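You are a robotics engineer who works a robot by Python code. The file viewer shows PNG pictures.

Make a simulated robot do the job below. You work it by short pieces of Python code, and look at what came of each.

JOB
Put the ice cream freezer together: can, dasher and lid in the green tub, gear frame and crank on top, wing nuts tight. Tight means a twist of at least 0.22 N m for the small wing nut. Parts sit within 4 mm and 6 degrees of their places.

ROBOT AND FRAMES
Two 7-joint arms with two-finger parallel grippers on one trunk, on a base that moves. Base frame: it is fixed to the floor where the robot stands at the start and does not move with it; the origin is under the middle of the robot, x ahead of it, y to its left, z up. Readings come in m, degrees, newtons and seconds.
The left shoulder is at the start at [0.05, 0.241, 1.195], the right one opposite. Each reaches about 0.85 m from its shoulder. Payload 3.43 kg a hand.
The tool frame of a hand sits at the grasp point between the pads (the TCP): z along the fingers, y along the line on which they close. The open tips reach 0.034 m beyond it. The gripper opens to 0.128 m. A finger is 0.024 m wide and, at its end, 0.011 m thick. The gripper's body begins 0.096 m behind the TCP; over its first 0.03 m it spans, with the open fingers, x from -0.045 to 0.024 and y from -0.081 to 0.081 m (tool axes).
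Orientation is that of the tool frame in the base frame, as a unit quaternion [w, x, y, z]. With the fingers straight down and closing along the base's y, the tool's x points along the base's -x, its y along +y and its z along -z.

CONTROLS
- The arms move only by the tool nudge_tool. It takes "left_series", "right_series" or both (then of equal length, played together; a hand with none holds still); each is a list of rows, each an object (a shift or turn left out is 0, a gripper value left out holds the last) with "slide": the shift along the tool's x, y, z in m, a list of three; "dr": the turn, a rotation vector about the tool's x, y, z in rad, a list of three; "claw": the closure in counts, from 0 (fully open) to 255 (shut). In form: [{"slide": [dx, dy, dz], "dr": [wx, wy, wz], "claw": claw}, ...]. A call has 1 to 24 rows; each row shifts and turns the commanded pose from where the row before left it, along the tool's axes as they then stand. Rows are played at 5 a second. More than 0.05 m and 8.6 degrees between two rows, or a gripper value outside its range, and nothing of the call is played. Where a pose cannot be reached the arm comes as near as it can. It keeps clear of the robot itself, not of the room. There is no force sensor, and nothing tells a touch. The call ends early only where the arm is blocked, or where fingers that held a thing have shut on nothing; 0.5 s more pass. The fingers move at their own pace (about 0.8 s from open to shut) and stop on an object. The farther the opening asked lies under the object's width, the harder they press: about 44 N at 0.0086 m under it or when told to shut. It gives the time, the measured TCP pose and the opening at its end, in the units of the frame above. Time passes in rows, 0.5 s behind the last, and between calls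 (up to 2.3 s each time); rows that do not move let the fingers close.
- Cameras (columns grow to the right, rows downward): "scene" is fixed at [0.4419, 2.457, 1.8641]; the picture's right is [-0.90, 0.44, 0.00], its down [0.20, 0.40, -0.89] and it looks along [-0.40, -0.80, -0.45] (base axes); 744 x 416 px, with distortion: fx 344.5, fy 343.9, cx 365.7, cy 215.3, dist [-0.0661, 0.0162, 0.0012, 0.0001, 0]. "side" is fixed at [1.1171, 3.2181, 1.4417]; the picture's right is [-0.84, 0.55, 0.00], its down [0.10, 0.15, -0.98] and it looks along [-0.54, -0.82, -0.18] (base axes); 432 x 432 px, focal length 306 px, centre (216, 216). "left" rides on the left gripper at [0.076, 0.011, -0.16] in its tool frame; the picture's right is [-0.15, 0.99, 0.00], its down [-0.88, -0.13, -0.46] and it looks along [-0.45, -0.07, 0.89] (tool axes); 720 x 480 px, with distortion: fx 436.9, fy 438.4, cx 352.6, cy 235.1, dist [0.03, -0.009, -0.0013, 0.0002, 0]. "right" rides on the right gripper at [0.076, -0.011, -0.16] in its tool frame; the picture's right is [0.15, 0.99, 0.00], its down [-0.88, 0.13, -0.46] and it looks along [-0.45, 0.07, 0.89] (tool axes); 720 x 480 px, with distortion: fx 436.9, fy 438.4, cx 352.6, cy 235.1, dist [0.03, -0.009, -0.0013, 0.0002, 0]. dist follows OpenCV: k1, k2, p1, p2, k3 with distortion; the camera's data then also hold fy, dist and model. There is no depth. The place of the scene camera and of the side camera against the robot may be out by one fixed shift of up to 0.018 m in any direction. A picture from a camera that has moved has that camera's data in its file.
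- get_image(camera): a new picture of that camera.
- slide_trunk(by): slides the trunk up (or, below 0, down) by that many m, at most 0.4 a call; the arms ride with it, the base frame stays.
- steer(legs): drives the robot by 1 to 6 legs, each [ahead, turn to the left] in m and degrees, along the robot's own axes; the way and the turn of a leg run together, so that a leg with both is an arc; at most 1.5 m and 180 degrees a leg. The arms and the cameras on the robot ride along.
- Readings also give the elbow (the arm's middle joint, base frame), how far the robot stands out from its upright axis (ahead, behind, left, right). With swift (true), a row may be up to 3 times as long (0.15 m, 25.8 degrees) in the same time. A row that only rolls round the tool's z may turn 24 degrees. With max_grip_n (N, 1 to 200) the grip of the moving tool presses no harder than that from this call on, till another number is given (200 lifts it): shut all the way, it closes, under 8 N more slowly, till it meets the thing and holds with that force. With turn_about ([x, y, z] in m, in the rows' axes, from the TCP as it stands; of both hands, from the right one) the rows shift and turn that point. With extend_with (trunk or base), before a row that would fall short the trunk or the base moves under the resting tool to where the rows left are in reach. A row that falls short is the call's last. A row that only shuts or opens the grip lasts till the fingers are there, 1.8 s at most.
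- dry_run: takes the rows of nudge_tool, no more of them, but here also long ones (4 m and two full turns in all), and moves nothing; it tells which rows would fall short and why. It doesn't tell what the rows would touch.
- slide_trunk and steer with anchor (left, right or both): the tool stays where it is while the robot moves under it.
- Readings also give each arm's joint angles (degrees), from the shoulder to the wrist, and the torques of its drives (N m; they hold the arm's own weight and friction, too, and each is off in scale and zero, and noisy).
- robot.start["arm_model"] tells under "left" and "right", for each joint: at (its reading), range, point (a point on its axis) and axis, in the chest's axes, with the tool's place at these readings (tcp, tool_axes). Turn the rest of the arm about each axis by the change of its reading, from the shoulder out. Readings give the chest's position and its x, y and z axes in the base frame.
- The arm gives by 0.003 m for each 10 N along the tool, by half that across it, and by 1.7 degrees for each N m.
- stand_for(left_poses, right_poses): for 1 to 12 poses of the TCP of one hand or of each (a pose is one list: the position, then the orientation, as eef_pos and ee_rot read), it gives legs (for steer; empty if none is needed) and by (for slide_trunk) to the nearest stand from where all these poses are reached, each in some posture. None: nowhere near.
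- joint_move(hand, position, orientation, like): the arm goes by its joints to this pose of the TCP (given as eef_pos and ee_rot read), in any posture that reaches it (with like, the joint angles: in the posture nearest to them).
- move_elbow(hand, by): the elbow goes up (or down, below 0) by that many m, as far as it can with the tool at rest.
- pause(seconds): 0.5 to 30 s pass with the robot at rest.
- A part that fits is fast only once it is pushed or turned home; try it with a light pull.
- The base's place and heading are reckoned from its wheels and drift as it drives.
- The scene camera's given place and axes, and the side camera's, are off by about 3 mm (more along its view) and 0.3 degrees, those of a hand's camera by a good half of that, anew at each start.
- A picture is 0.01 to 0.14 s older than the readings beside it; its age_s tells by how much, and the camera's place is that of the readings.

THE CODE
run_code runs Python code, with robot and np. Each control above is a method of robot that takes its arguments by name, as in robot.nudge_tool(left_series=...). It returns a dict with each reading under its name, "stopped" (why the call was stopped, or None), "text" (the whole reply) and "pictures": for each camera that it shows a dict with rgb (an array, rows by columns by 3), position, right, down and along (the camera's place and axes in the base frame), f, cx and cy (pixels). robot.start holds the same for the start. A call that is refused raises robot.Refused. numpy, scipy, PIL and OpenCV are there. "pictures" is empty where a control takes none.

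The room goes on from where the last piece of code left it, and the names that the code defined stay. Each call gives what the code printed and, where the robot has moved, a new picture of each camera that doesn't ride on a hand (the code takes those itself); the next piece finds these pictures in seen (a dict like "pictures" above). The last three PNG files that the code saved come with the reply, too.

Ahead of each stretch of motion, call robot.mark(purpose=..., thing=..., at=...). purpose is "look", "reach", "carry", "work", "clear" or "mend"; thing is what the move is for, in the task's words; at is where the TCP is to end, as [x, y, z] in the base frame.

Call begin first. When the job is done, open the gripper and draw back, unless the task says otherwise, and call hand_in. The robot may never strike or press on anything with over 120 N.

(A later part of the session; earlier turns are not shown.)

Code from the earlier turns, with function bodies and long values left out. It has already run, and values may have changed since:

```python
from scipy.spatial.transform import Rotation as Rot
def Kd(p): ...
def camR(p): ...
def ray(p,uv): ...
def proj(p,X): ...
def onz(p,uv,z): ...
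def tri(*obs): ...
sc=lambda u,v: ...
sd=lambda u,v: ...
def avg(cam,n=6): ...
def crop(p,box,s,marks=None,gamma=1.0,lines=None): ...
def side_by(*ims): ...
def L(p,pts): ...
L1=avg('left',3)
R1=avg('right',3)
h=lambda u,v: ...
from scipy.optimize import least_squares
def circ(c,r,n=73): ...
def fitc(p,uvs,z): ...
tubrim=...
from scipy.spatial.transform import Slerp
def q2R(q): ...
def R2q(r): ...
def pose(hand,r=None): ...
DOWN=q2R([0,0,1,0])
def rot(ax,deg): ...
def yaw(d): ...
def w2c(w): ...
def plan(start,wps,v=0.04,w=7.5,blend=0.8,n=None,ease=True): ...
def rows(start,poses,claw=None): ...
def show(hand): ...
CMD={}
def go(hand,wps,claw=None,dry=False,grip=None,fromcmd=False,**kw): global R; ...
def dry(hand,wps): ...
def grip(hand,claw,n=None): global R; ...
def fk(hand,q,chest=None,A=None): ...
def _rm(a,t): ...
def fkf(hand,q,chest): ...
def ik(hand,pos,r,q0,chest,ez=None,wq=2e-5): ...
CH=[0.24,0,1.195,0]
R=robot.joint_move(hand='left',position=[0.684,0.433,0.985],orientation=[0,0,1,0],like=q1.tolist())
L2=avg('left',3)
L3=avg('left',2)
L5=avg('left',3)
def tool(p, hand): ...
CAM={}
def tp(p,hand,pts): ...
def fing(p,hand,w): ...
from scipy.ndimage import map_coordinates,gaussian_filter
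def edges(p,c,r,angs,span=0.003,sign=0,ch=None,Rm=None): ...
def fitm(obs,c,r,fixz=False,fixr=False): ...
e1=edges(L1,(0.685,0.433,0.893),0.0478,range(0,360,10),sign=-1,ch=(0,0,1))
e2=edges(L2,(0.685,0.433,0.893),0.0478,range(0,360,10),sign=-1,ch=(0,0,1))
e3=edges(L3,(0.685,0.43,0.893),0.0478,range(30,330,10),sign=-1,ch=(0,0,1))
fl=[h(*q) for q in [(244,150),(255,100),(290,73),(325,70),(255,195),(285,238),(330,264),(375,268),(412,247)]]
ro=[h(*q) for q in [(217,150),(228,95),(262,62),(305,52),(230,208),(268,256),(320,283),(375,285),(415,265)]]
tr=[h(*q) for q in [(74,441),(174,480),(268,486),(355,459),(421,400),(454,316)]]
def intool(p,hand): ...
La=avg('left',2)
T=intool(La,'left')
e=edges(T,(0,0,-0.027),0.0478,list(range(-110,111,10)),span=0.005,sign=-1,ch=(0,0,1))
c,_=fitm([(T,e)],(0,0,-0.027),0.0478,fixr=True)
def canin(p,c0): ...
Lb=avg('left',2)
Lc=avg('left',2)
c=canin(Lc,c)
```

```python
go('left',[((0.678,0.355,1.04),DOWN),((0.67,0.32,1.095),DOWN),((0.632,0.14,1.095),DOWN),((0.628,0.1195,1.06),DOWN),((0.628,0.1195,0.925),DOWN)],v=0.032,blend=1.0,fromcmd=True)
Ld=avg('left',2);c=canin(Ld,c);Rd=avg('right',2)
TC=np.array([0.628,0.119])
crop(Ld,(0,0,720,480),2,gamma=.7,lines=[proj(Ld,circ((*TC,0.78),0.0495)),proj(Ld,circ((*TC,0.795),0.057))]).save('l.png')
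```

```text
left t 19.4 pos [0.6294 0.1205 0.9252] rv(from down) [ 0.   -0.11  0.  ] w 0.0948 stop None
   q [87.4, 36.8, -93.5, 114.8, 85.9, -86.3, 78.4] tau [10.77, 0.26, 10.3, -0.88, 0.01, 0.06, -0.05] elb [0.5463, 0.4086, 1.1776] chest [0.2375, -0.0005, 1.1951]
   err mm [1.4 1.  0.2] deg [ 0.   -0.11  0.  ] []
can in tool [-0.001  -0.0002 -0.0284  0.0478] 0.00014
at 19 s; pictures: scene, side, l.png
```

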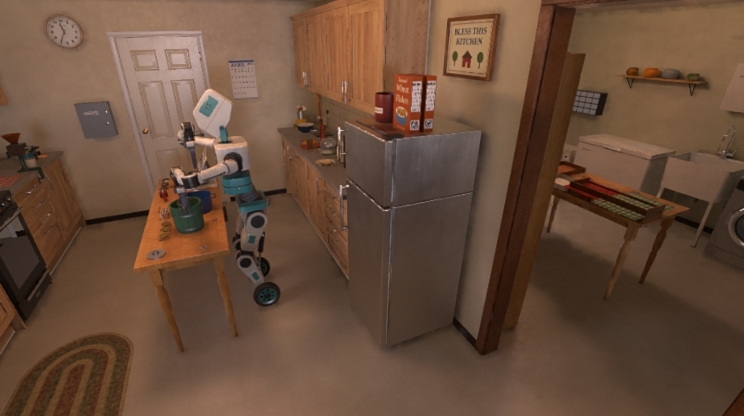

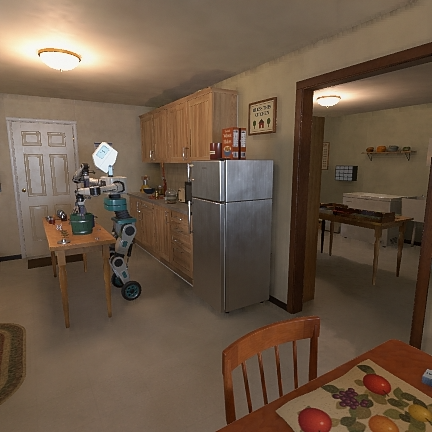

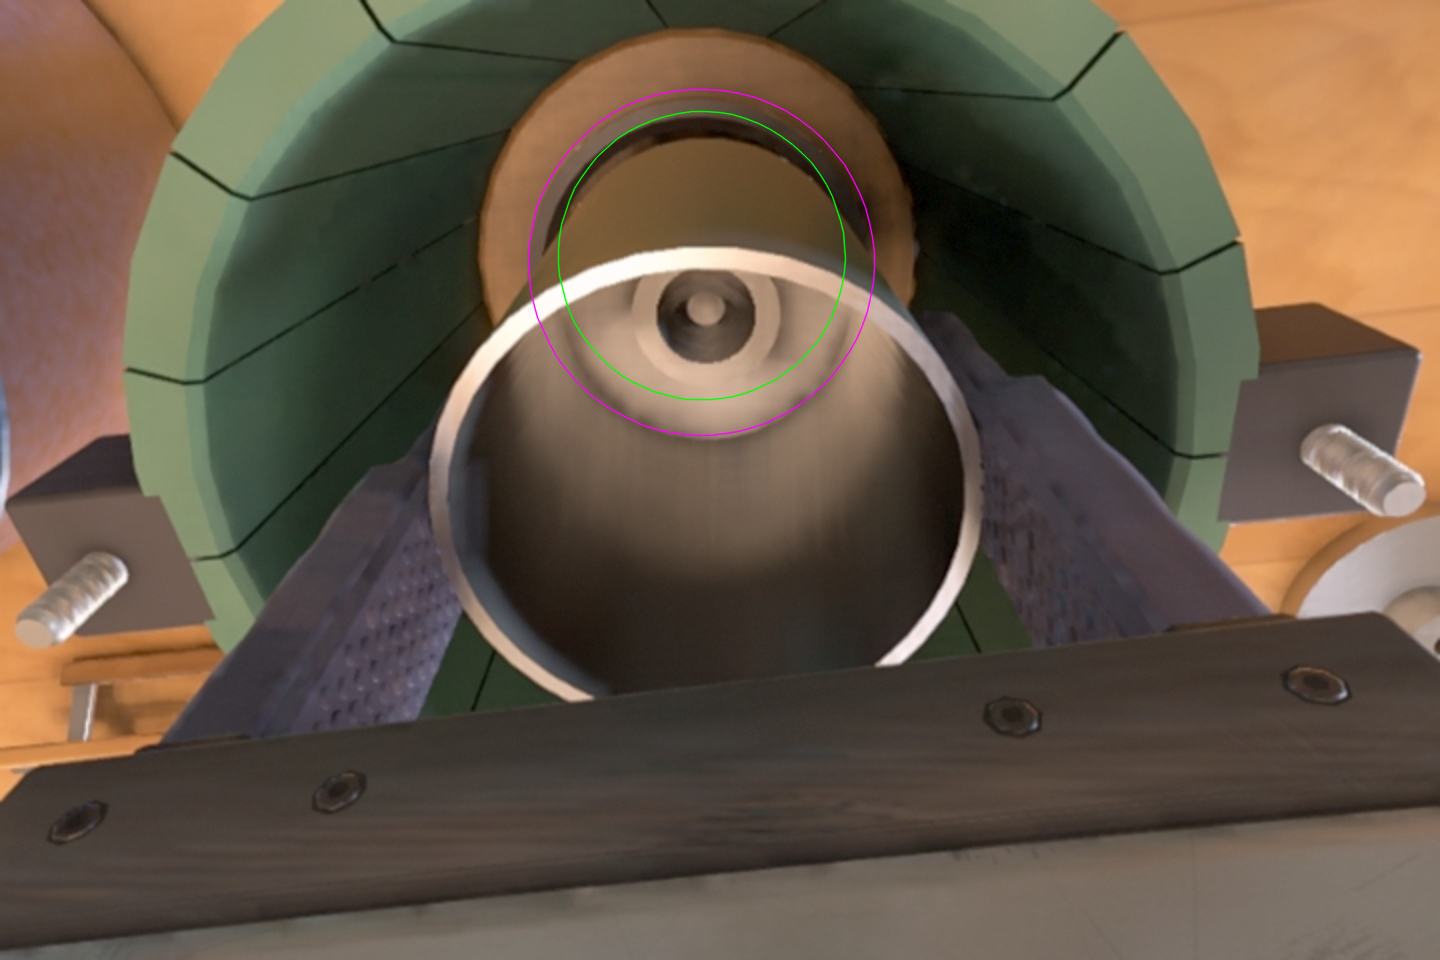

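```python
sL=tri((Ld,h(1404,497)),(L1,((1030-840)/8-.5,220+552/8-.5)),(L5,h(468,217)));print(sL)
sR=tri((Ld,h(34,632)),(R1,(420+(1215-1020)/5-.5,150+500/5-.5)));print(sR)
for z in (0.962,0.964,0.966):
    a=onz(Ld,h(1404,497),z);b=onz(Ld,h(34,632),z);print(a,b,(a+b)/2,np.linalg.norm(a-b))
a,r=tool(Ld,'left');print('tool',a,'can top',a+r.apply(c[:3]),'bottom',a+r.apply(c[:3]+[0,0,0.132]))
fo=[h(*q) for q in [(491,322),(479,220),(509,128),(577,62),(667,29),(768,38),(852,85),(903,165),(916,262)]]
ro2=[h(*q) for q in [(529,265),(545,185),(600,122),(700,96),(800,130),(855,195),(873,265)]]
for z in (0.775,0.78,0.785,0.79,0.795):print(z,fitc(Ld,fo,z),fitc(Ld,ro2,z))
print(fitm([(Ld,ro2),(L5,ro)],(0.629,0.119,0.795),0.057))
```

```text
(array([0.6343, 0.2295, 0.9617]), [array([ 1.6, -2.5]), array([-0.5, -0.6]), array([0.1, 2.1])])
(array([0.6257, 0.0088, 0.9642]), [array([-0.5, -2.8]), array([-0.1,  1. ])])
[0.6349 0.229  0.962 ] [0.6281 0.0061 0.962 ] [0.6315 0.1176 0.962 ] 0.2229357282440098
[0.6336 0.2274 0.964 ] [0.6269 0.0082 0.964 ] [0.6302 0.1178 0.964 ] 0.21923555018186855
[0.6322 0.2258 0.966 ] [0.6256 0.0103 0.966 ] [0.6289 0.118  0.966 ] 0.21553537211972731
tool [0.6294 0.1206 0.9225] can top [0.6304 0.1204 0.9509] bottom [0.6304 0.1204 0.8189]
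0.775 (array([0.6314, 0.1172, 0.0772]), np.float64(0.0009)) (array([0.6348, 0.1171, 0.061 ]), np.float64(0.0008))
0.78 (array([0.6301, 0.1174, 0.076 ]), np.float64(0.0009)) (array([0.6335, 0.1174, 0.06  ]), np.float64(0.0008))
0.785 (array([0.6288, 0.1177, 0.0747]), np.float64(0.0008)) (array([0.6322, 0.1176, 0.059 ]), np.float64(0.0008))
0.79 (array([0.6276, 0.1179, 0.0735]), np.float64(0.0008)) (array([0.6309, 0.1178, 0.058 ]), np.float64(0.0008))
0.795 (array([0.6263, 0.1181, 0.0722]), np.float64(0.0008)) (array([0.6295, 0.1181, 0.057 ]), np.float64(0.0008))
(array([0.6294, 0.1181, 0.793 , 0.057 ]), np.float64(0.00051))
at 19 s; pictures: none, as the robot has not moved
```

```python
p=CMD['left'][0]+[-0.0003,-0.0026,0]
go('left',[(p+[0,0,-0.015],DOWN),(p+[0,0,-0.042],DOWN)],v=0.012,fromcmd=True)
Le=avg('left',2);c=canin(Le,c)
a,r=tool(Le,'left');print('tool',a,'can top',a+r.apply(c[:3]),'bottom',a+r.apply(c[:3]+[0,0,0.132]))
crop(Le,(0,0,720,480),2,gamma=.7).save('l.png')
```

```text
left t 20.8 pos [0.6285 0.116  0.8856] rv(from down) [ 0.   -0.11  0.  ] w 0.0948 stop None
   q [83.1, 35.8, -96.0, 113.1, 80.8, -83.1, 78.4] tau [9.22, 0.21, 8.57, 0.01, -0.08, 0.32, -0.02] elb [0.548, 0.4037, 1.1608] chest [0.237, -0.0006, 1.1953]
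   err mm [ 0.8 -0.9  2.6] deg [ 0.   -0.11  0.  ] []
can in tool [-0.001  -0.0003 -0.0285  0.0478] 0.00011
tool [0.63   0.117  0.8835] can top [0.631  0.1167 0.912 ] bottom [0.631  0.1167 0.78  ]
at 21 s; pictures: scene, side, l.png
```

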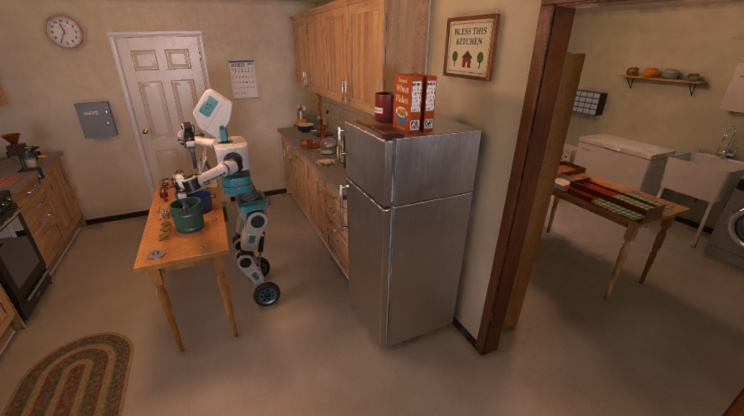

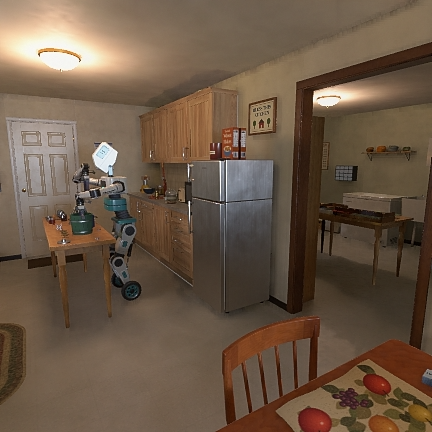

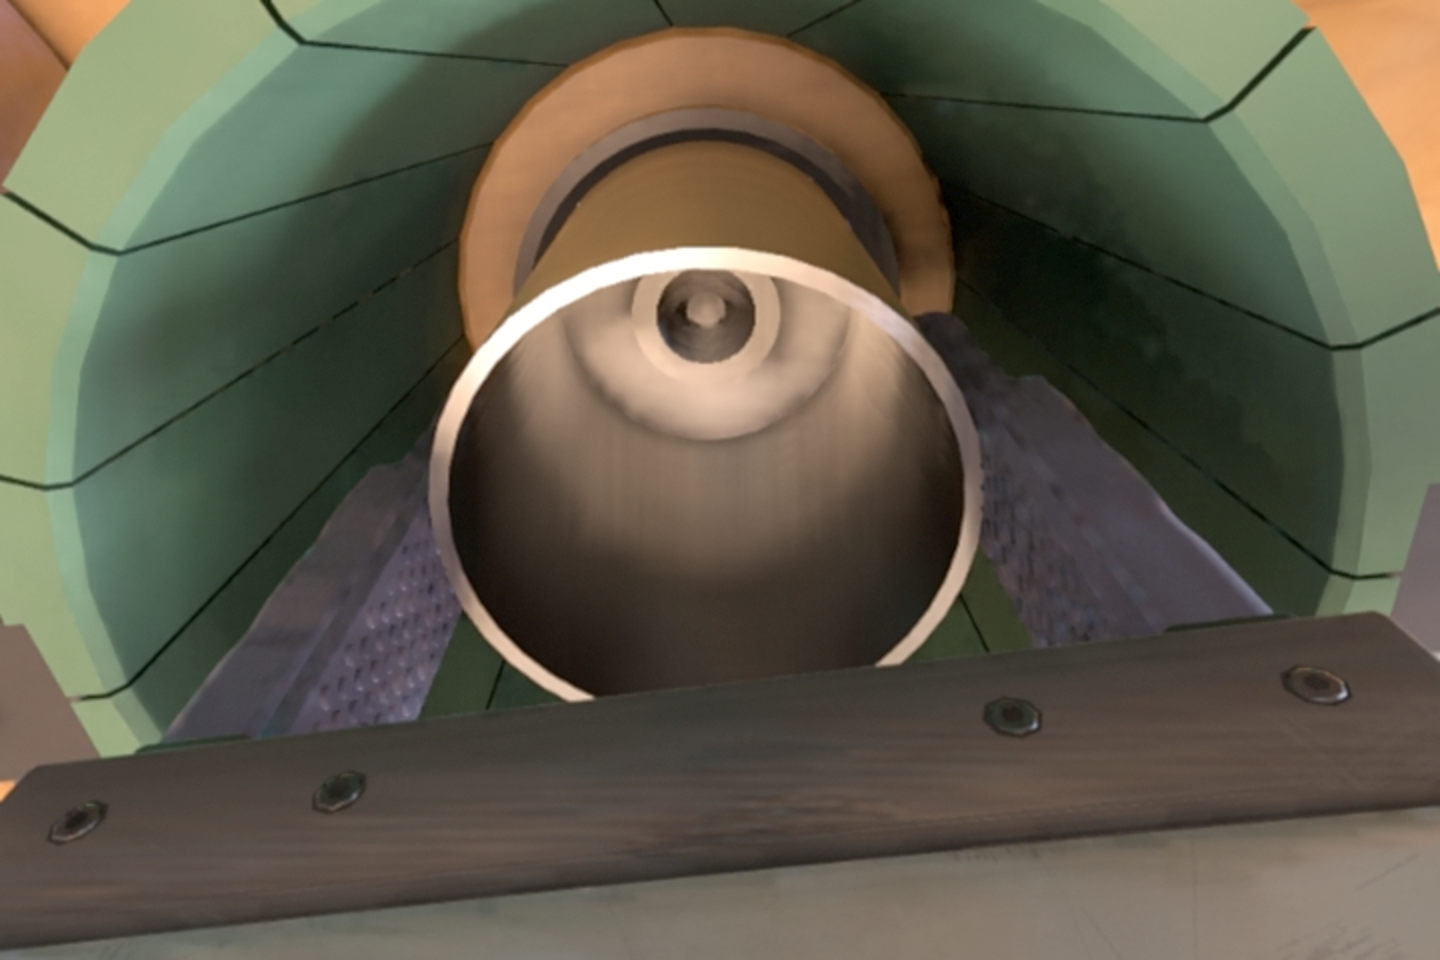

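```python
Re=avg('right',2)
side_by(crop(Re,(400,100,720,400),3,gamma=.7),crop(avg('side',6),(60,160,130,240),12,gamma=.8)).save('r.png')
print('pot',fitc(R1,[h(*q) for q in [(353,240),(570,24),(805,260),(590,476),(740,110),(740,415)]],0.885))
print('dasher ends',onz(R1,(230+93/6-.5,230+294/6-.5),0.793),onz(R1,(230+872/6-.5,230+405/6-.5),0.793))
def gpts(w,hand='left'):
    pts=[]
    for s in (1,-1):
        for z in np.linspace(0.034,-0.096,10):
            t=0.011+(0.034-z)/0.13*0.012;hw=0.012+(0.034-z)/0.13*0.006
            for x in (-hw,hw):
                for y in (w/2,w/2+t):pts.append((x,s*y,z))
    nf=len(pts)
    for z in (-0.096,-0.12,-0.15):
        for x in (-0.045,-0.01,0.026):
            for y in np.linspace(-0.081,0.081,7):pts.append((x,y,z))
    for z in (-0.14,-0.18):
        for x in (0.055,0.1):
            for y in (-0.035,0.035):pts.append((x,y,z))
    for z in (-0.18,-0.22,-0.27):
        for a in np.radians(range(0,360,45)):pts.append((0.05*np.cos(a),0.05*np.sin(a),z))
    return np.array(pts),nf
TC=np.array([0.630,0.118])
def dcyl(X,c,r,zt):
    a=np.linalg.norm(X[:,:2]-c,axis=1)-r;b=X[:,2]-zt
    return np.where((a>0)&(b>0),np.hypot(a,b),np.maximum(a,b))
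def clear(p,r,w):
    G,nf=gpts(w);X=p+r.apply(G)
    rad=np.linalg.norm(X[:,:2]-TC,axis=1);a=np.abs(rad-0.095)-0.007;b=X[:,2]-0.946
    wall=np.where((a>0)&(b>0),np.hypot(a,b),np.maximum(a,b))
    st=np.minimum(dcyl(X,(0.6336,0.2275),0.006,0.965),dcyl(X,(0.627,0.008),0.006,0.965))
    return np.array([wall.min(),st.min(),dcyl(X,(0.545,-0.17),0.115,0.89).min(),X[:,2].min()-0.76]).round(3)
def sim(hand,start,wps,w,q=None,chest=None,every=2,**kw):
    ps=plan(start,wps,**kw);q=np.array(R[hand+'_joint angles']) if q is None else q
    for i,(p,r) in enumerate(ps):
        q,e,pts=ik(hand,p,r,q,chest or CH)
        if i%every==0 or i==len(ps)-1:print(i,p.round(3),q.round(0),round(e,4),'elb',pts[3].round(2),'clr',clear(p,r,w))
    return ps[-1],q
TH=35
RG=rot('y',5)*rot('x',-TH)*yaw(-90);print(RG.as_matrix().T)
Xc=np.array([0.805,-0.052,0.793]);PG=Xc-0.018*RG.apply([0,0,1])
p=CMD['left'][0]
W1=[(p+[0,0,0.13],DOWN),((0.74,0.02,1.03),Slerp([0,1],Rot.concatenate([DOWN,RG]))(0.65)),(PG+[0,0,0.10],RG)]
s,q=sim('left',CMD['left'],W1,0.11)
s,q=sim('left',s,[(PG,RG)],0.04,q)
for az in (-120,-135):
    print(az)
    RI=rot('z',az)*rot('x',90-TH)*yaw(-90);print(RI.as_matrix().T)
    PI=np.array([*TC,0.946])-0.018*RI.apply([0,0,1])
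    sl=Slerp([0,1],Rot.concatenate([RG,RI]))
    s2,q2=sim('left',s,[(PG+[0,0,0.1],RG),((0.78,0.0,1.08),sl(0.4)),(PI+[0.03,-0.02,0.2],sl(0.9)),(PI+[0,0,0.18],RI),(PI,RI)],0.01,q,every=3)
```

```text
pot (array([ 0.5674, -0.1594,  0.1092]), np.float64(0.0013))
dasher ends [ 0.7997 -0.2152  0.793 ] [ 0.8047 -0.0297  0.793 ]
[[-0.05    0.8192 -0.5714]
 [ 0.9962  0.     -0.0872]
 [-0.0714 -0.5736 -0.816 ]]
0 [0.628 0.117 0.902] [ 85.  36. -95. 114.  83. -85.  79.] 0.0 elb [0.55 0.41 1.17] clr [0.012 0.031 0.114 0.108]
2 [0.628 0.117 0.973] [ 92.  36. -89. 115.  92. -91.  79.] 0.0 elb [0.55 0.41 1.2 ] clr [0.019 0.036 0.127 0.179]
4 [0.641 0.106 1.015] [ 95.  35. -85. 113.  96. -93.  72.] 0.0 elb [0.55 0.4  1.22] clr [0.038 0.032 0.143 0.218]
6 [0.667 0.083 1.019] [ 94.  34. -84. 109.  94. -88.  56.] 0.0 elb [0.56 0.4  1.21] clr [0.036 0.028 0.139 0.217]
8 [0.694 0.06  1.023] [ 92.  33. -82. 104.  93. -84.  39.] 0.0 elb [0.56 0.39 1.21] clr [0.032 0.037 0.139 0.218]
10 [0.72  0.037 1.027] [ 89.  30. -80.  98.  94. -80.  21.] 0.0 elb [0.57 0.38 1.2 ] clr [0.048 0.053 0.142 0.22 ]
12 [0.747 0.013 1.016] [ 86.  27. -78.  89.  95. -76.   1.] 0.0 elb [0.57 0.36 1.18] clr [0.065 0.066 0.135 0.209]
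14 [ 0.776 -0.014  0.963] [ 79.  21. -78.  76.  97. -71. -23.] 0.0 elb [0.58 0.33 1.14] clr [0.057 0.075 0.107 0.158]
16 [ 0.801 -0.037  0.917] [ 74.  13. -76.  59. 100. -70. -47.] 0.0 elb [0.59 0.29 1.11] clr [0.048 0.096 0.101 0.116]
17 [ 0.806 -0.042  0.908] [ 73.  11. -75.  54. 100. -70. -52.] 0.0 elb [0.59 0.28 1.11] clr [0.043 0.102 0.103 0.107]
0 [ 0.806 -0.042  0.893] [ 72.  10. -76.  53. 100. -69. -54.] 0.0 elb [0.59 0.28 1.1 ] clr [0.034 0.102 0.134 0.096]
2 [ 0.806 -0.042  0.839] [ 68.   7. -76.  46. 100. -66. -60.] 0.0 elb [0.58 0.26 1.08] clr [0.017 0.1   0.134 0.041]
4 [ 0.806 -0.042  0.808] [ 65.   5. -76.  40. 100. -64. -65.] 0.0 elb [0.57 0.25 1.07] clr [0.015 0.1   0.128 0.01 ]
-120
[[ 0.4967 -0.2868  0.8192]
 [-0.5    -0.866   0.    ]
 [ 0.7094 -0.4096 -0.5736]]
0 [ 0.806 -0.042  0.827] [ 67.   6. -76.  44. 100. -65. -62.] 0.0 elb [0.58 0.26 1.08] clr [0.015 0.1   0.134 0.031]
3 [ 0.804 -0.037  0.926] [ 75.  12. -76.  59.  99. -71. -53.] 0.0 elb [0.59 0.29 1.12] clr [0.053 0.105 0.148 0.13 ]
6 [ 0.793 -0.021  0.993] [ 84.  16. -78.  72.  93. -76. -58.] 0.0 elb [0.59 0.31 1.17] clr [0.099 0.131 0.167 0.194]
9 [ 0.783 -0.005  1.06 ] [ 92.  19. -78.  82.  89. -81. -67.] 0.0 elb [0.59 0.32 1.21] clr [0.119 0.151 0.207 0.261]
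12 [0.751 0.023 1.097] [ 97.  27. -78. 100.  84. -82. -74.] 0.0 elb [0.57 0.36 1.23] clr [0.122 0.146 0.232 0.298]
15 [0.71  0.056 1.12 ] [101.  36. -78. 118.  78. -82. -83.] 0.0 elb [0.55 0.41 1.25] clr [0.135 0.15  0.252 0.321]
18 [0.668 0.089 1.144] [103.  47. -76. 135.  74. -80. -95.] 0.0 elb [0.51 0.46 1.25] clr [0.165 0.166 0.273 0.348]
21 [0.625 0.12  1.14 ] [ 103.   60.  -73.  143.   78.  -73. -119.] 0.0267 elb [0.45 0.5  1.24] clr [0.177 0.168 0.276 0.35 ]
24 [0.617 0.125 1.037] [  94.   68.  -94.  143.   58.  -51. -127.] 0.0533 elb [0.42 0.52 1.2 ] clr [0.094 0.097 0.205 0.247]
27 [0.617 0.125 0.956] [  82.   67. -115.  143.    5.  -44. -100.] 0.0363 elb [0.43 0.52 1.17] clr [0.032 0.058 0.172 0.167]
-135
[[ 0.4056 -0.4056  0.8192]
 [-0.7071 -0.7071  0.    ]
 [ 0.5792 -0.5792 -0.5736]]
0 [ 0.806 -0.042  0.828] [ 67.   6. -76.  44. 100. -65. -61.] 0.0 elb [0.58 0.26 1.08] clr [0.015 0.1   0.134 0.032]
3 [ 0.804 -0.037  0.925] [ 75.  12. -76.  59.  99. -71. -54.] 0.0 elb [0.59 0.29 1.12] clr [0.052 0.105 0.148 0.13 ]
6 [ 0.794 -0.022  0.989] [ 82.  17. -77.  72.  94. -74. -61.] 0.0 elb [0.59 0.31 1.16] clr [0.098 0.127 0.165 0.19 ]
9 [ 0.784 -0.007  1.052] [ 89.  21. -76.  83.  90. -77. -71.] 0.0 elb [0.59 0.33 1.2 ] clr [0.117 0.15  0.202 0.253]
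12 [0.758 0.018 1.093] [ 93.  29. -76.  98.  86. -78. -82.] 0.0 elb [0.57 0.37 1.22] clr [0.124 0.149 0.23  0.294]
15 [0.72  0.05  1.115] [ 95.  39. -74. 115.  82. -76. -93.] 0.0 elb [0.54 0.42 1.22] clr [0.131 0.148 0.248 0.316]
18 [0.681 0.082 1.138] [  96.   51.  -71.  130.   80.  -72. -109.] 0.0 elb [0.5  0.47 1.22] clr [0.155 0.161 0.266 0.34 ]
21 [0.642 0.113 1.151] [  94.   66.  -67.  141.   82.  -63. -131.] 0.0 elb [0.43 0.52 1.21] clr [0.18  0.174 0.282 0.358]
24 [0.62  0.128 1.078] [  85.   78.  -77.  143.   79.  -45. -156.] 0.0247 elb [0.38 0.54 1.19] clr [0.125 0.122 0.231 0.288]
27 [0.62  0.128 0.97 ] [  69.   77.  -94.  143.   35.  -30. -137.] 0.0133 elb [0.37 0.54 1.16] clr [0.044 0.045 0.176 0.181]
28 [0.62  0.128 0.956] [  67.   77.  -95.  143.   27.  -31. -132.] 0.0088 elb [0.37 0.54 1.16] clr [0.032 0.039 0.171 0.167]
at 21 s; pictures: r.png
```

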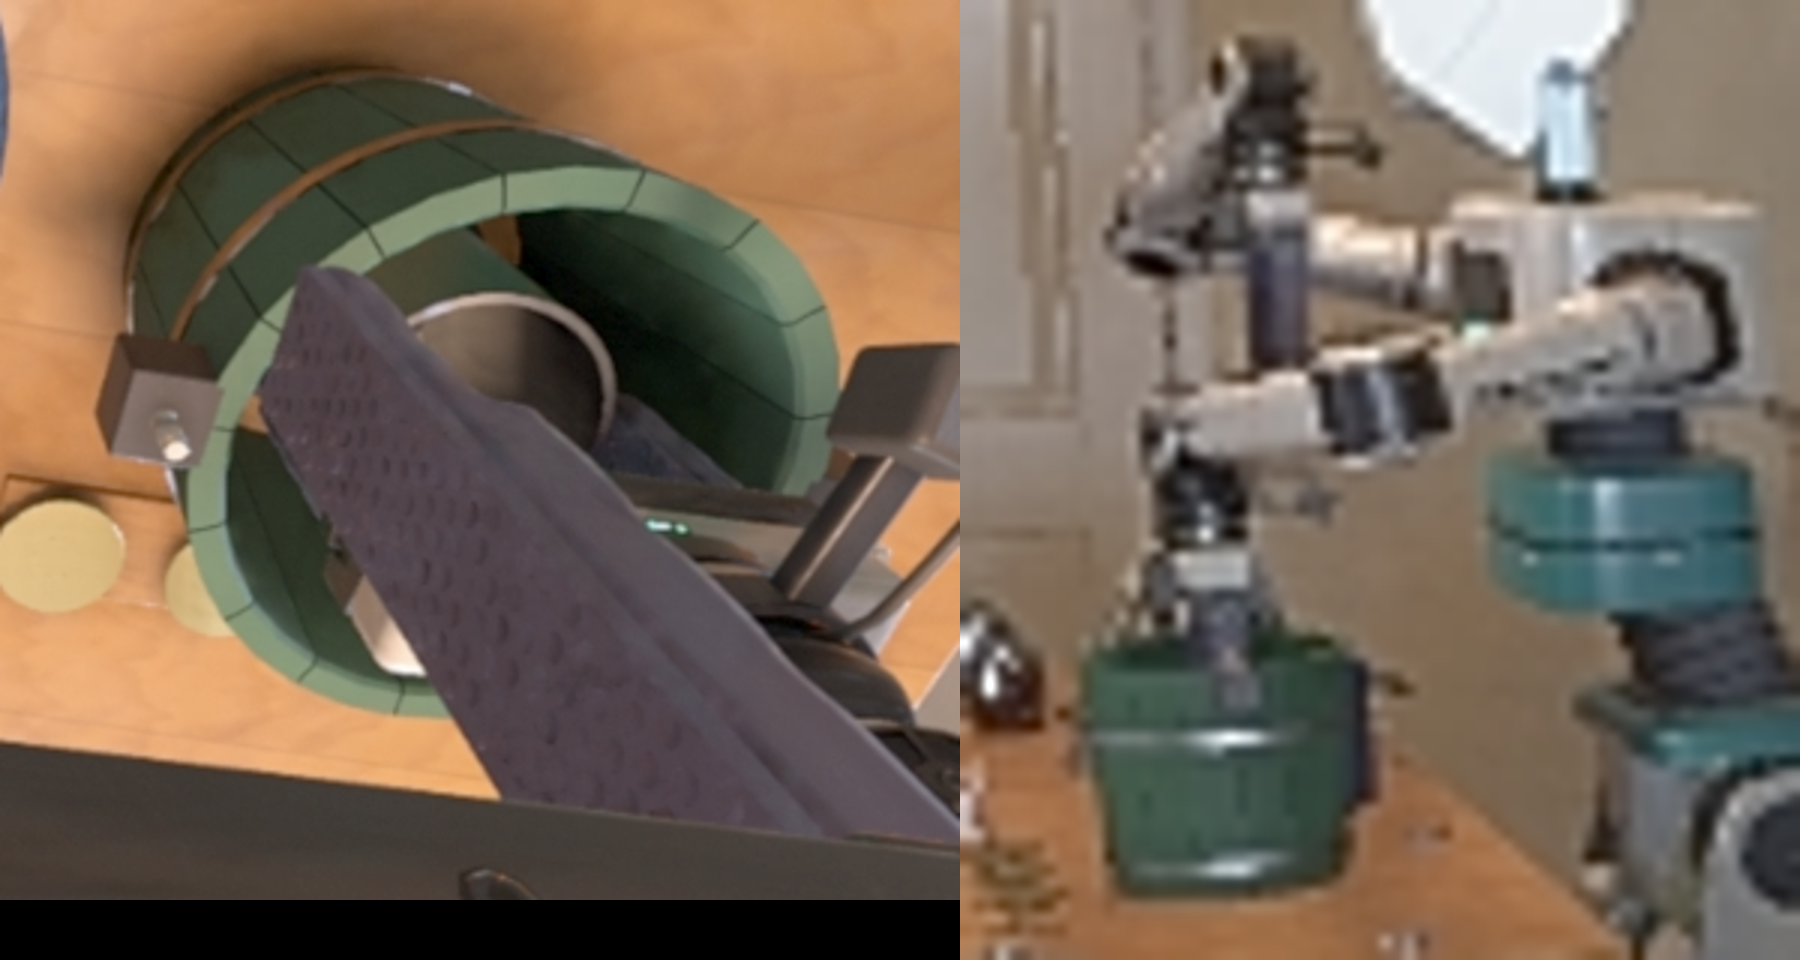

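```python
def via(Ra,Rb,roll,t):
    """orientation between Ra and Rb with an explicit roll (deg) about tool z"""
    Rb0=Rb*rot('z',-roll)
    return Slerp([0,1],Rot.concatenate([Ra,Rb0]))(t)*rot('z',roll*t)
for az,roll in ((-150,155),(-165,-190),(-185,-175),(-205,-160)):
    print(az)
    RI=rot('z',az)*rot('x',90-TH)*yaw(-90)
    PI=np.array([*TC,0.946])-0.018*RI.apply([0,0,1])
    sl=lambda t:via(RG,RI,roll,t)
    s2,q2=sim('left',s,[(PG+[0,0,0.1],RG),((0.79,-0.02,1.08),sl(0.45)),(PI+[0.05,-0.03,0.19],sl(0.9)),(PI+[0,0,0.17],RI),(PI,RI)],0.01,q,every=4)
```

```text
-150
0 [ 0.806 -0.042  0.827] [ 67.   6. -76.  44. 100. -65. -62.] 0.0 elb [0.58 0.26 1.08] clr [0.015 0.1   0.134 0.031]
4 [ 0.803 -0.038  0.938] [ 75.  14. -75.  63.  98. -70. -59.] 0.0 elb [0.59 0.3  1.12] clr [0.053 0.105 0.149 0.142]
8 [ 0.797 -0.029  1.006] [ 79.  21. -72.  76.  95. -69. -77.] 0.0 elb [0.58 0.33 1.14] clr [0.093 0.125 0.172 0.207]
12 [ 0.79  -0.02   1.074] [ 82.  26. -68.  84.  95. -69. -99.] 0.0 elb [0.58 0.36 1.16] clr [0.146 0.166 0.215 0.276]
16 [0.747 0.024 1.104] [  82.   38.  -65.  103.   92.  -67. -118.] 0.0 elb [0.54 0.42 1.17] clr [0.132 0.152 0.236 0.306]
20 [0.701 0.072 1.13 ] [  80.   52.  -59.  119.   93.  -64. -142.] 0.0 elb [0.49 0.48 1.17] clr [0.148 0.158 0.26  0.334]
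24 [0.638 0.121 1.132] [  59.   68.  -37.  135.   96.  -61. -171.] 0.0001 elb [0.41 0.52 1.14] clr [0.165 0.161 0.269 0.341]
28 [0.623 0.131 0.997] [ 127.   74. -146.  139.   73.  -15. -171.] 0.0009 elb [0.38 0.54 1.24] clr [0.067 0.054 0.187 0.208]
30 [0.623 0.131 0.956] [ 111.   74. -139.  136.   57.  -12. -162.] 0.0 elb [0.39 0.53 1.22] clr [0.032 0.023 0.17  0.167]
-165
0 [ 0.806 -0.042  0.827] [ 67.   6. -76.  44. 100. -65. -61.] 0.0 elb [0.58 0.26 1.08] clr [0.015 0.1   0.134 0.031]
4 [ 0.804 -0.038  0.935] [ 75.  13. -74.  58. 102. -71. -37.] 0.0 elb [0.59 0.29 1.12] clr [0.055 0.106 0.151 0.137]
8 [ 0.798 -0.031  0.995] [ 78.  19. -73.  67. 105. -70.  -3.] 0.0 elb [0.58 0.32 1.14] clr [0.097 0.151 0.166 0.196]
12 [ 0.792 -0.023  1.055] [ 83.  24. -73.  75. 107. -68.  33.] 0.0 elb [0.58 0.35 1.17] clr [0.132 0.167 0.206 0.257]
16 [0.767 0.005 1.093] [ 86.  33. -73.  87. 111. -65.  66.] 0.0 elb [0.56 0.39 1.18] clr [0.138 0.155 0.225 0.297]
20 [0.727 0.047 1.116] [ 87.  46. -73. 101. 115. -61.  97.] 0.0 elb [0.52 0.45 1.19] clr [0.136 0.149 0.244 0.319]
24 [0.688 0.09  1.14 ] [ 90.  59. -73. 113. 119. -57. 128.] 0.0 elb [0.47 0.5  1.2 ] clr [0.16  0.16  0.27  0.345]
28 [0.627 0.132 1.114] [ 88.  77. -76. 128. 122. -50. 149.] 0.0 elb [0.38 0.54 1.2 ] clr [0.155 0.152 0.259 0.324]
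32 [0.626 0.132 0.97 ] [ 71.  76. -88. 127. 114. -32. 133.] 0.0 elb [0.38 0.54 1.16] clr [0.044 0.025 0.175 0.181]
33 [0.626 0.132 0.956] [ 69.  76. -89. 126. 113. -31. 131.] 0.0 elb [0.38 0.54 1.16] clr [0.032 0.013 0.17  0.167]
-185
0 [ 0.806 -0.042  0.827] [ 67.   6. -76.  44. 100. -65. -61.] 0.0 elb [0.58 0.26 1.08] clr [0.015 0.1   0.134 0.031]
4 [ 0.804 -0.038  0.937] [ 75.  12. -74.  57. 103. -72. -38.] 0.0 elb [0.59 0.29 1.12] clr [0.061 0.11  0.151 0.14 ]
8 [ 0.797 -0.03   1.002] [ 80.  16. -73.  62. 108. -75.  -6.] 0.0 elb [0.59 0.31 1.15] clr [0.111 0.152 0.169 0.203]
12 [ 0.791 -0.022  1.067] [ 85.  20. -72.  67. 113. -75.  28.] 0.0 elb [0.59 0.33 1.17] clr [0.139 0.166 0.212 0.27 ]
16 [0.757 0.017 1.1  ] [ 87.  31. -72.  79. 120. -75.  59.] 0.0 elb [0.57 0.38 1.18] clr [0.135 0.148 0.23  0.303]
20 [0.716 0.064 1.125] [ 88.  44. -73.  91. 127. -73.  89.] 0.0 elb [0.53 0.44 1.19] clr [0.142 0.151 0.255 0.328]
24 [0.668 0.111 1.141] [ 90.  58. -74. 104. 134. -69. 116.] 0.0 elb [0.47 0.49 1.2 ] clr [0.17  0.166 0.277 0.348]
28 [0.631 0.133 1.037] [ 78.  68. -81. 113. 133. -59. 116.] 0.0 elb [0.42 0.52 1.17] clr [0.094 0.09  0.212 0.248]
31 [0.631 0.133 0.956] [ 70.  66. -85. 110. 131. -52. 106.] 0.0 elb [0.42 0.52 1.15] clr [0.032 0.011 0.172 0.167]
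-205
0 [ 0.806 -0.042  0.827] [ 67.   6. -76.  44. 100. -65. -61.] 0.0 elb [0.58 0.26 1.08] clr [0.015 0.1   0.134 0.031]
4 [ 0.803 -0.038  0.94 ] [ 76.  11. -75.  55. 103. -74. -38.] 0.0 elb [0.59 0.28 1.13] clr [0.067 0.114 0.151 0.142]
8 [ 0.797 -0.029  1.011] [ 82.  13. -73.  55. 110. -81.  -8.] 0.0 elb [0.59 0.29 1.16] clr [0.122 0.151 0.173 0.212]
12 [ 0.788 -0.017  1.08 ] [ 87.  16. -71.  56. 118. -85.  23.] 0.0 elb [0.59 0.31 1.19] clr [0.14  0.164 0.219 0.284]
16 [0.746 0.031 1.108] [ 88.  27. -72.  68. 126. -88.  55.] 0.0 elb [0.58 0.36 1.19] clr [0.133 0.145 0.238 0.31 ]
20 [0.703 0.081 1.135] [ 90.  39. -73.  79. 135. -88.  85.] 0.0 elb [0.54 0.42 1.2 ] clr [0.154 0.158 0.268 0.34 ]
24 [0.638 0.13  1.114] [ 88.  55. -77.  96. 142. -84. 108.] 0.0 elb [0.48 0.48 1.19] clr [0.155 0.151 0.263 0.325]
28 [0.636 0.131 0.97 ] [ 73.  55. -83.  95. 135. -74.  94.] 0.0 elb [0.48 0.48 1.14] clr [0.044 0.028 0.178 0.181]
29 [0.636 0.131 0.956] [ 72.  54. -84.  94. 135. -73.  92.] 0.0 elb [0.48 0.48 1.14] clr [0.032 0.018 0.173 0.167]
at 21 s; pictures: none, as the robot has not moved
```

```python
p=CMD['left'][0]
robot.mark(purpose='clear',thing='can',at=(p+[0,0,0.13]).tolist())
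grip('left',w2c(0.11))
Lf=avg('left',2);c=canin(Lf,c)
robot.mark(purpose='reach',thing='dasher',at=PG.tolist())
W1=[(p+[0,0,0.135],DOWN),((0.74,0.02,1.03),Slerp([0,1],Rot.concatenate([DOWN,RG]))(0.65)),(PG+[0,0,0.09],RG)]
go('left',W1,claw={7:w2c(0.045)},fromcmd=True)
Lg=avg('left',3);Rg=avg('right',3)
A=np.array([0.7997,-0.2152,0.793]);B=np.array([0.8047,-0.0297,0.793])
crop(Lg,(0,0,720,480),2,lines=[proj(Lg,[A,B])]).save('l.png');crop(Rg,(0,0,720,480),2,lines=[proj(Rg,circ((*TC,0.912),0.0478))]).save('r.png')
```

```text
left t 21.6 pos [0.6273 0.1178 0.8823] rv(from down) [ 0.   -0.11  0.  ] w 0.1097 stop None
   q [82.9, 35.9, -96.2, 113.2, 80.6, -82.9, 78.5] tau [9.49, 0.31, 9.06, 0.28, -0.07, 0.1, 0.06] elb [0.549, 0.4031, 1.1613] chest [0.2372, -0.0006, 1.1951]
can in tool [-0.002  -0.0007 -0.0309  0.0478] 6e-05
left t 25.7 pos [ 0.8065 -0.0407  0.8974] rv(from down) [-31.36 -23.52 -85.21] w 0.0458 stop None
   q [71.6, 10.1, -74.0, 52.6, 99.3, -70.4, -53.9] tau [13.82, -1.04, 7.64, 1.51, 0.34, 0.54, 0.06] elb [0.5824, 0.2766, 1.1052] chest [0.237, -0.0008, 1.1975]
   err mm [ 0.2  1.  -0.3] deg [-0.2   0.21  0.07] []
at 26 s; pictures: scene, side, l.png, r.png
```

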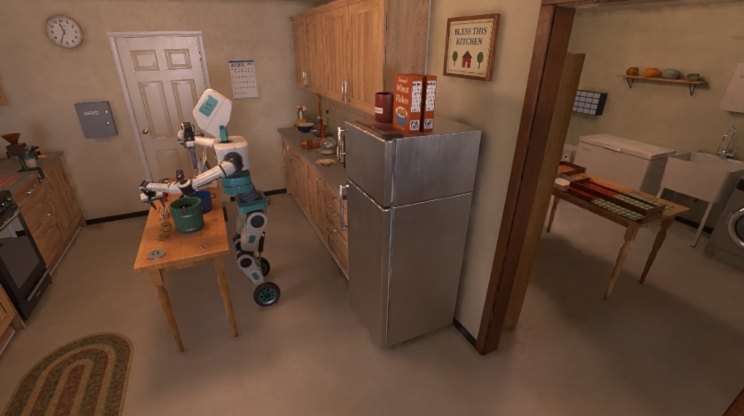

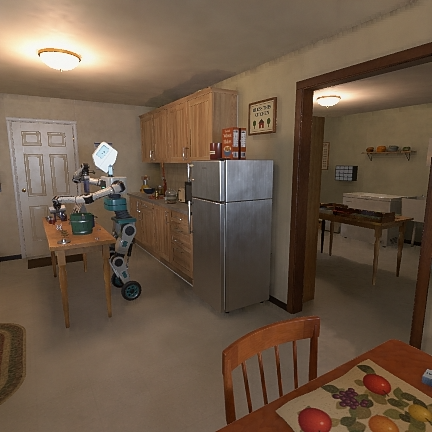

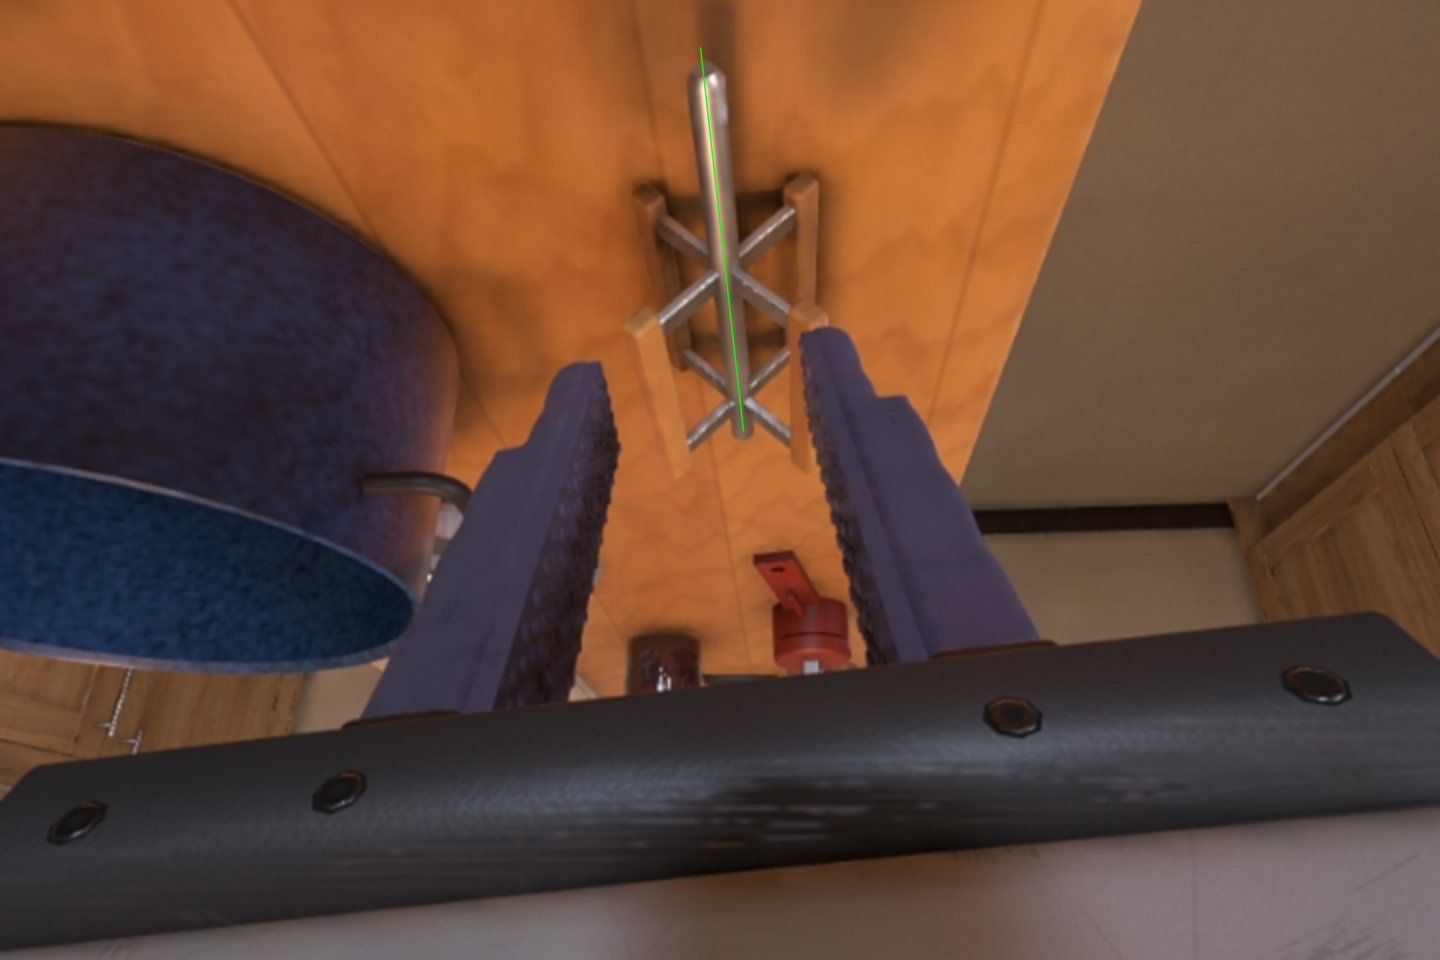

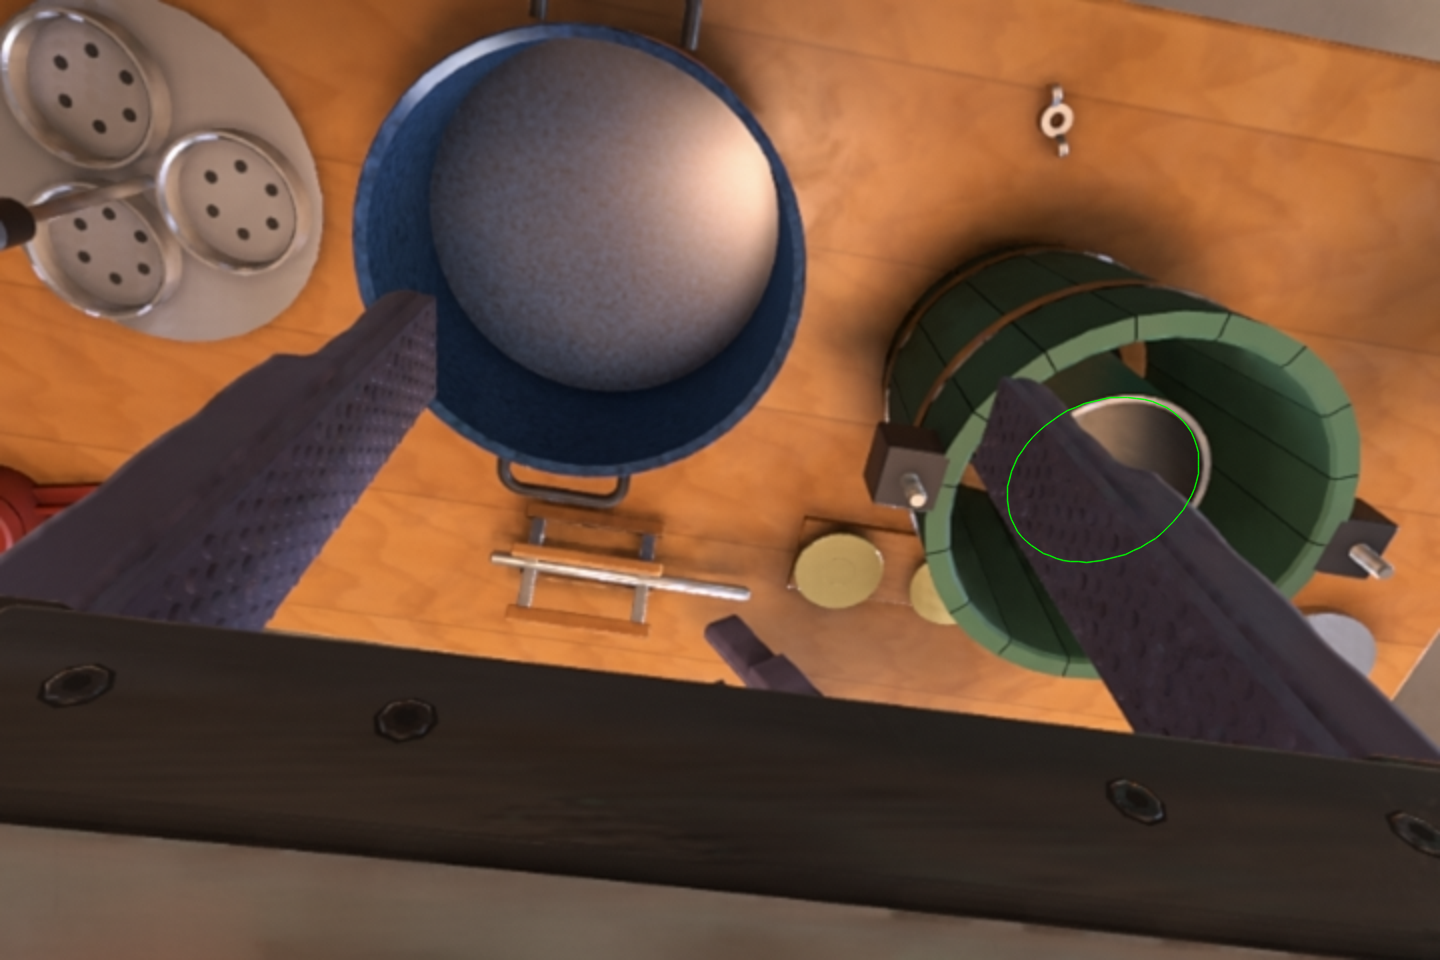

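```python
for z in (0.789,0.791,0.793):
    print(z,onz(Lg,h(706,68),z),onz(Lg,h(742,433),z),onz(Lg,h(724,268),z),np.linalg.norm(onz(Lg,h(690,100),z)-onz(Lg,h(727,97),z)))
print(onz(Lg,h(648,196),0.766),onz(Lg,h(802,184),0.766))
print(onz(Lg,h(641,322),0.816),onz(Lg,h(810,316),0.816))
print('frame hole',onz(Lg,h(778,570),0.77))
side_by(crop(Lg,(290,20,440,250),5),crop(Lg,(290,260,450,360),7,gamma=.7)).save('l.png')
```

```text
0.789 [ 0.8051 -0.0387  0.789 ] [ 0.7986 -0.2239  0.789 ] [ 0.8019 -0.1144  0.789 ] 0.009767472477280032
0.791 [ 0.8053 -0.0372  0.791 ] [ 0.7989 -0.2204  0.791 ] [ 0.8021 -0.112   0.791 ] 0.009666097568330466
0.793 [ 0.8055 -0.0356  0.793 ] [ 0.7991 -0.217   0.793 ] [ 0.8023 -0.1097  0.793 ] 0.009564722659381011
[ 0.7776 -0.1028  0.766 ] [ 0.8288 -0.1034  0.766 ]
[ 0.7769 -0.1048  0.816 ] [ 0.829  -0.1077  0.816 ]
frame hole [ 0.8045 -0.4437  0.77  ]
at 26 s; pictures: l.png
```

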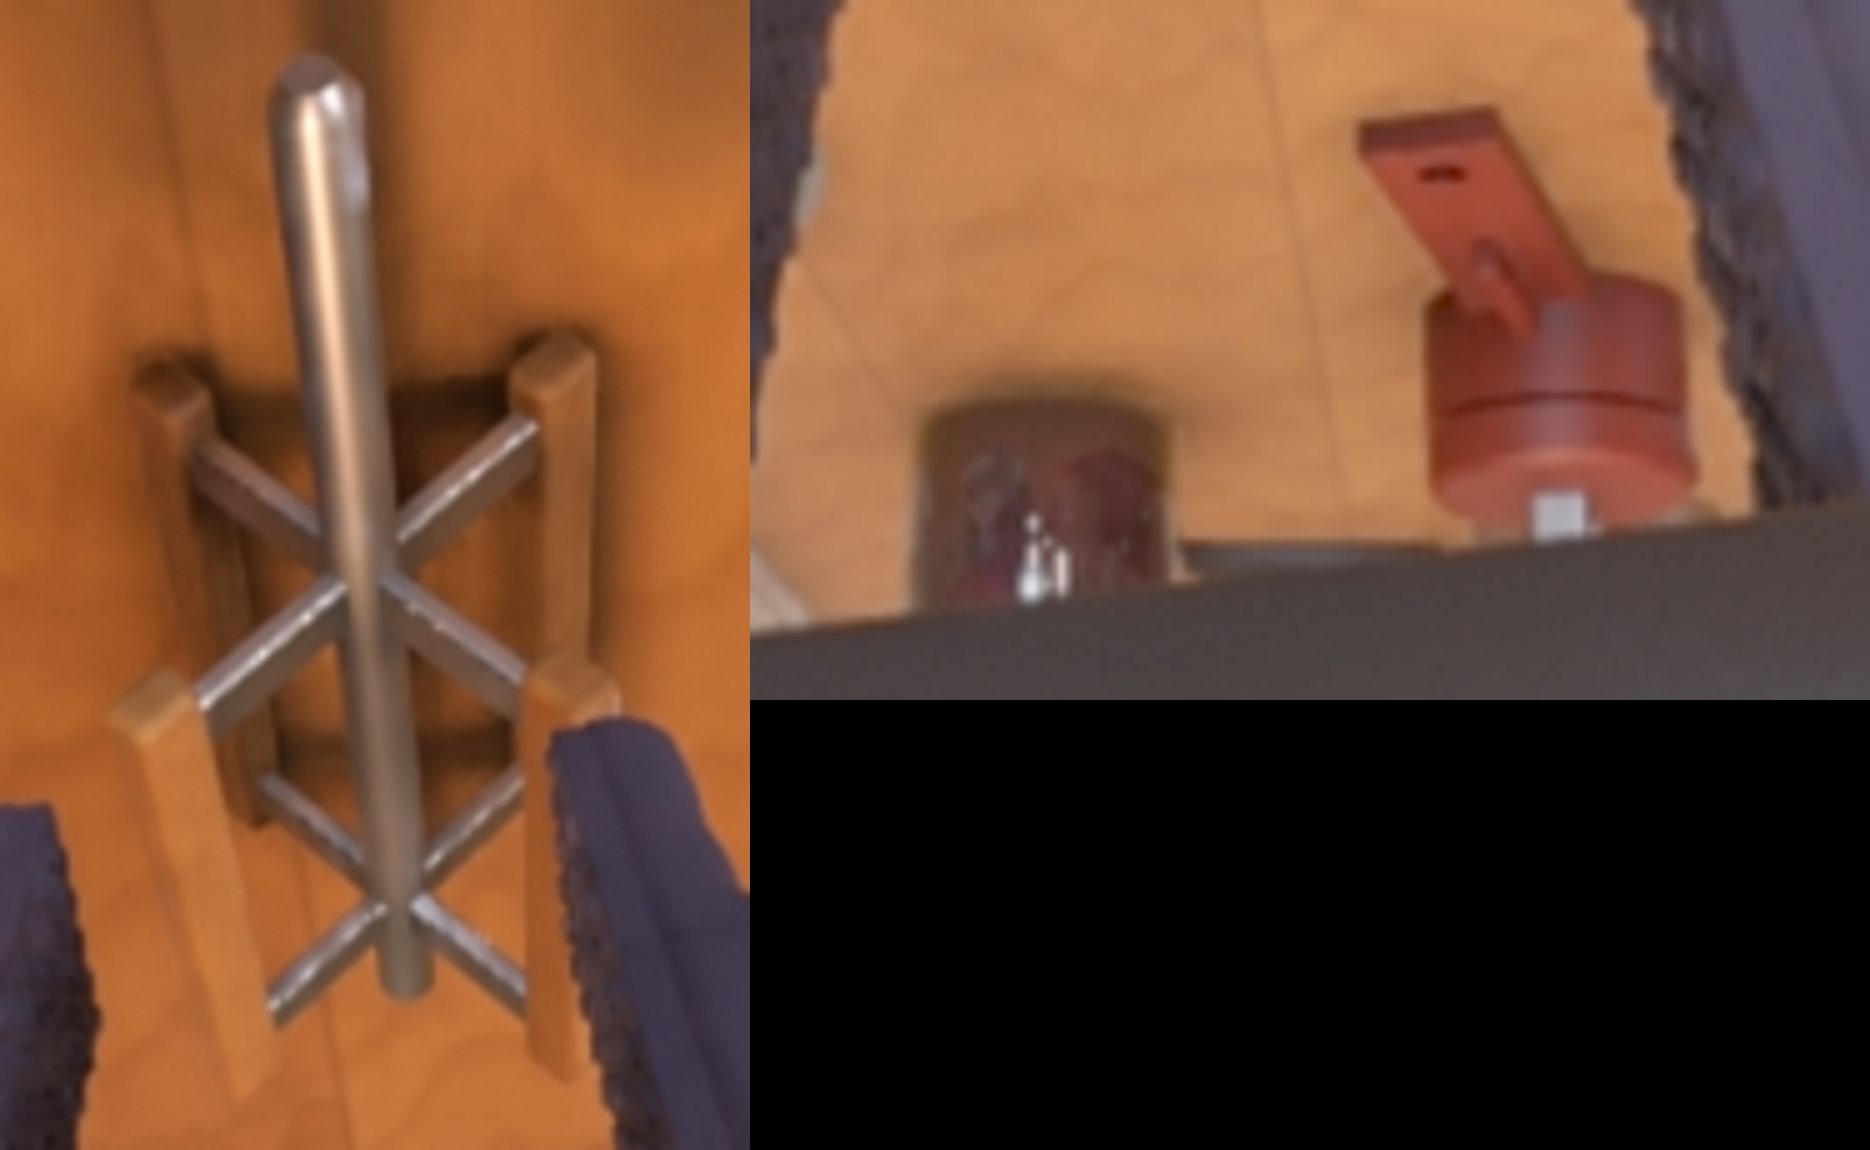

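```python
RG=rot('z',-2)*rot('y',5)*rot('x',-TH)*yaw(-90)
off=CMD['left'][0]-tool(Lg,'left')[0];print(off)
Xc=np.array([0.8046,-0.058,0.7915]);PG=Xc-0.018*RG.apply([0,0,1])+off*0.8
go('left',[(PG,RG)],v=0.025,fromcmd=True)
Lh=avg('left',2)
grip('left',255)
Li=avg('left',2)
A=np.array([0.799,-0.219,0.7915]);B=np.array([0.8054,-0.036,0.7915])
side_by(crop(Lh,(200,60,520,380),3,lines=[proj(Lh,[A,B])]),crop(Li,(200,60,520,380),3)).save('l.png')
Ri=avg('right',2);crop(Ri,(220,200,480,360),5).save('r.png')
```

```text
[0.0009 0.0013 0.0016]
left t 27.1 pos [ 0.8065 -0.045   0.8084] rv(from down) [-31.74 -22.96 -86.95] w 0.0458 stop None
   q [65.8, 2.8, -75.4, 36.4, 100.4, -66.5, -68.0] tau [13.42, -1.45, 6.42, 2.04, 0.33, 0.32, 0.08] elb [0.5729, 0.236, 1.0719] chest [0.2372, -0.0015, 1.1941]
   err mm [-0.4  1.7  0.9] deg [-0.02  0.23  0.26] []
left t 28.3 pos [ 0.8067 -0.0446  0.8085] rv(from down) [-31.75 -23.1  -87.11] w 0.009 stop None
   q [65.8, 2.8, -75.4, 36.4, 100.3, -66.6, -68.1] tau [13.27, -0.8, 6.55, 1.74, 0.32, 0.4, 0.07] elb [0.5729, 0.236, 1.0719] chest [0.2371, -0.0016, 1.1941]
at 28 s; pictures: scene, side, l.png, r.png
```

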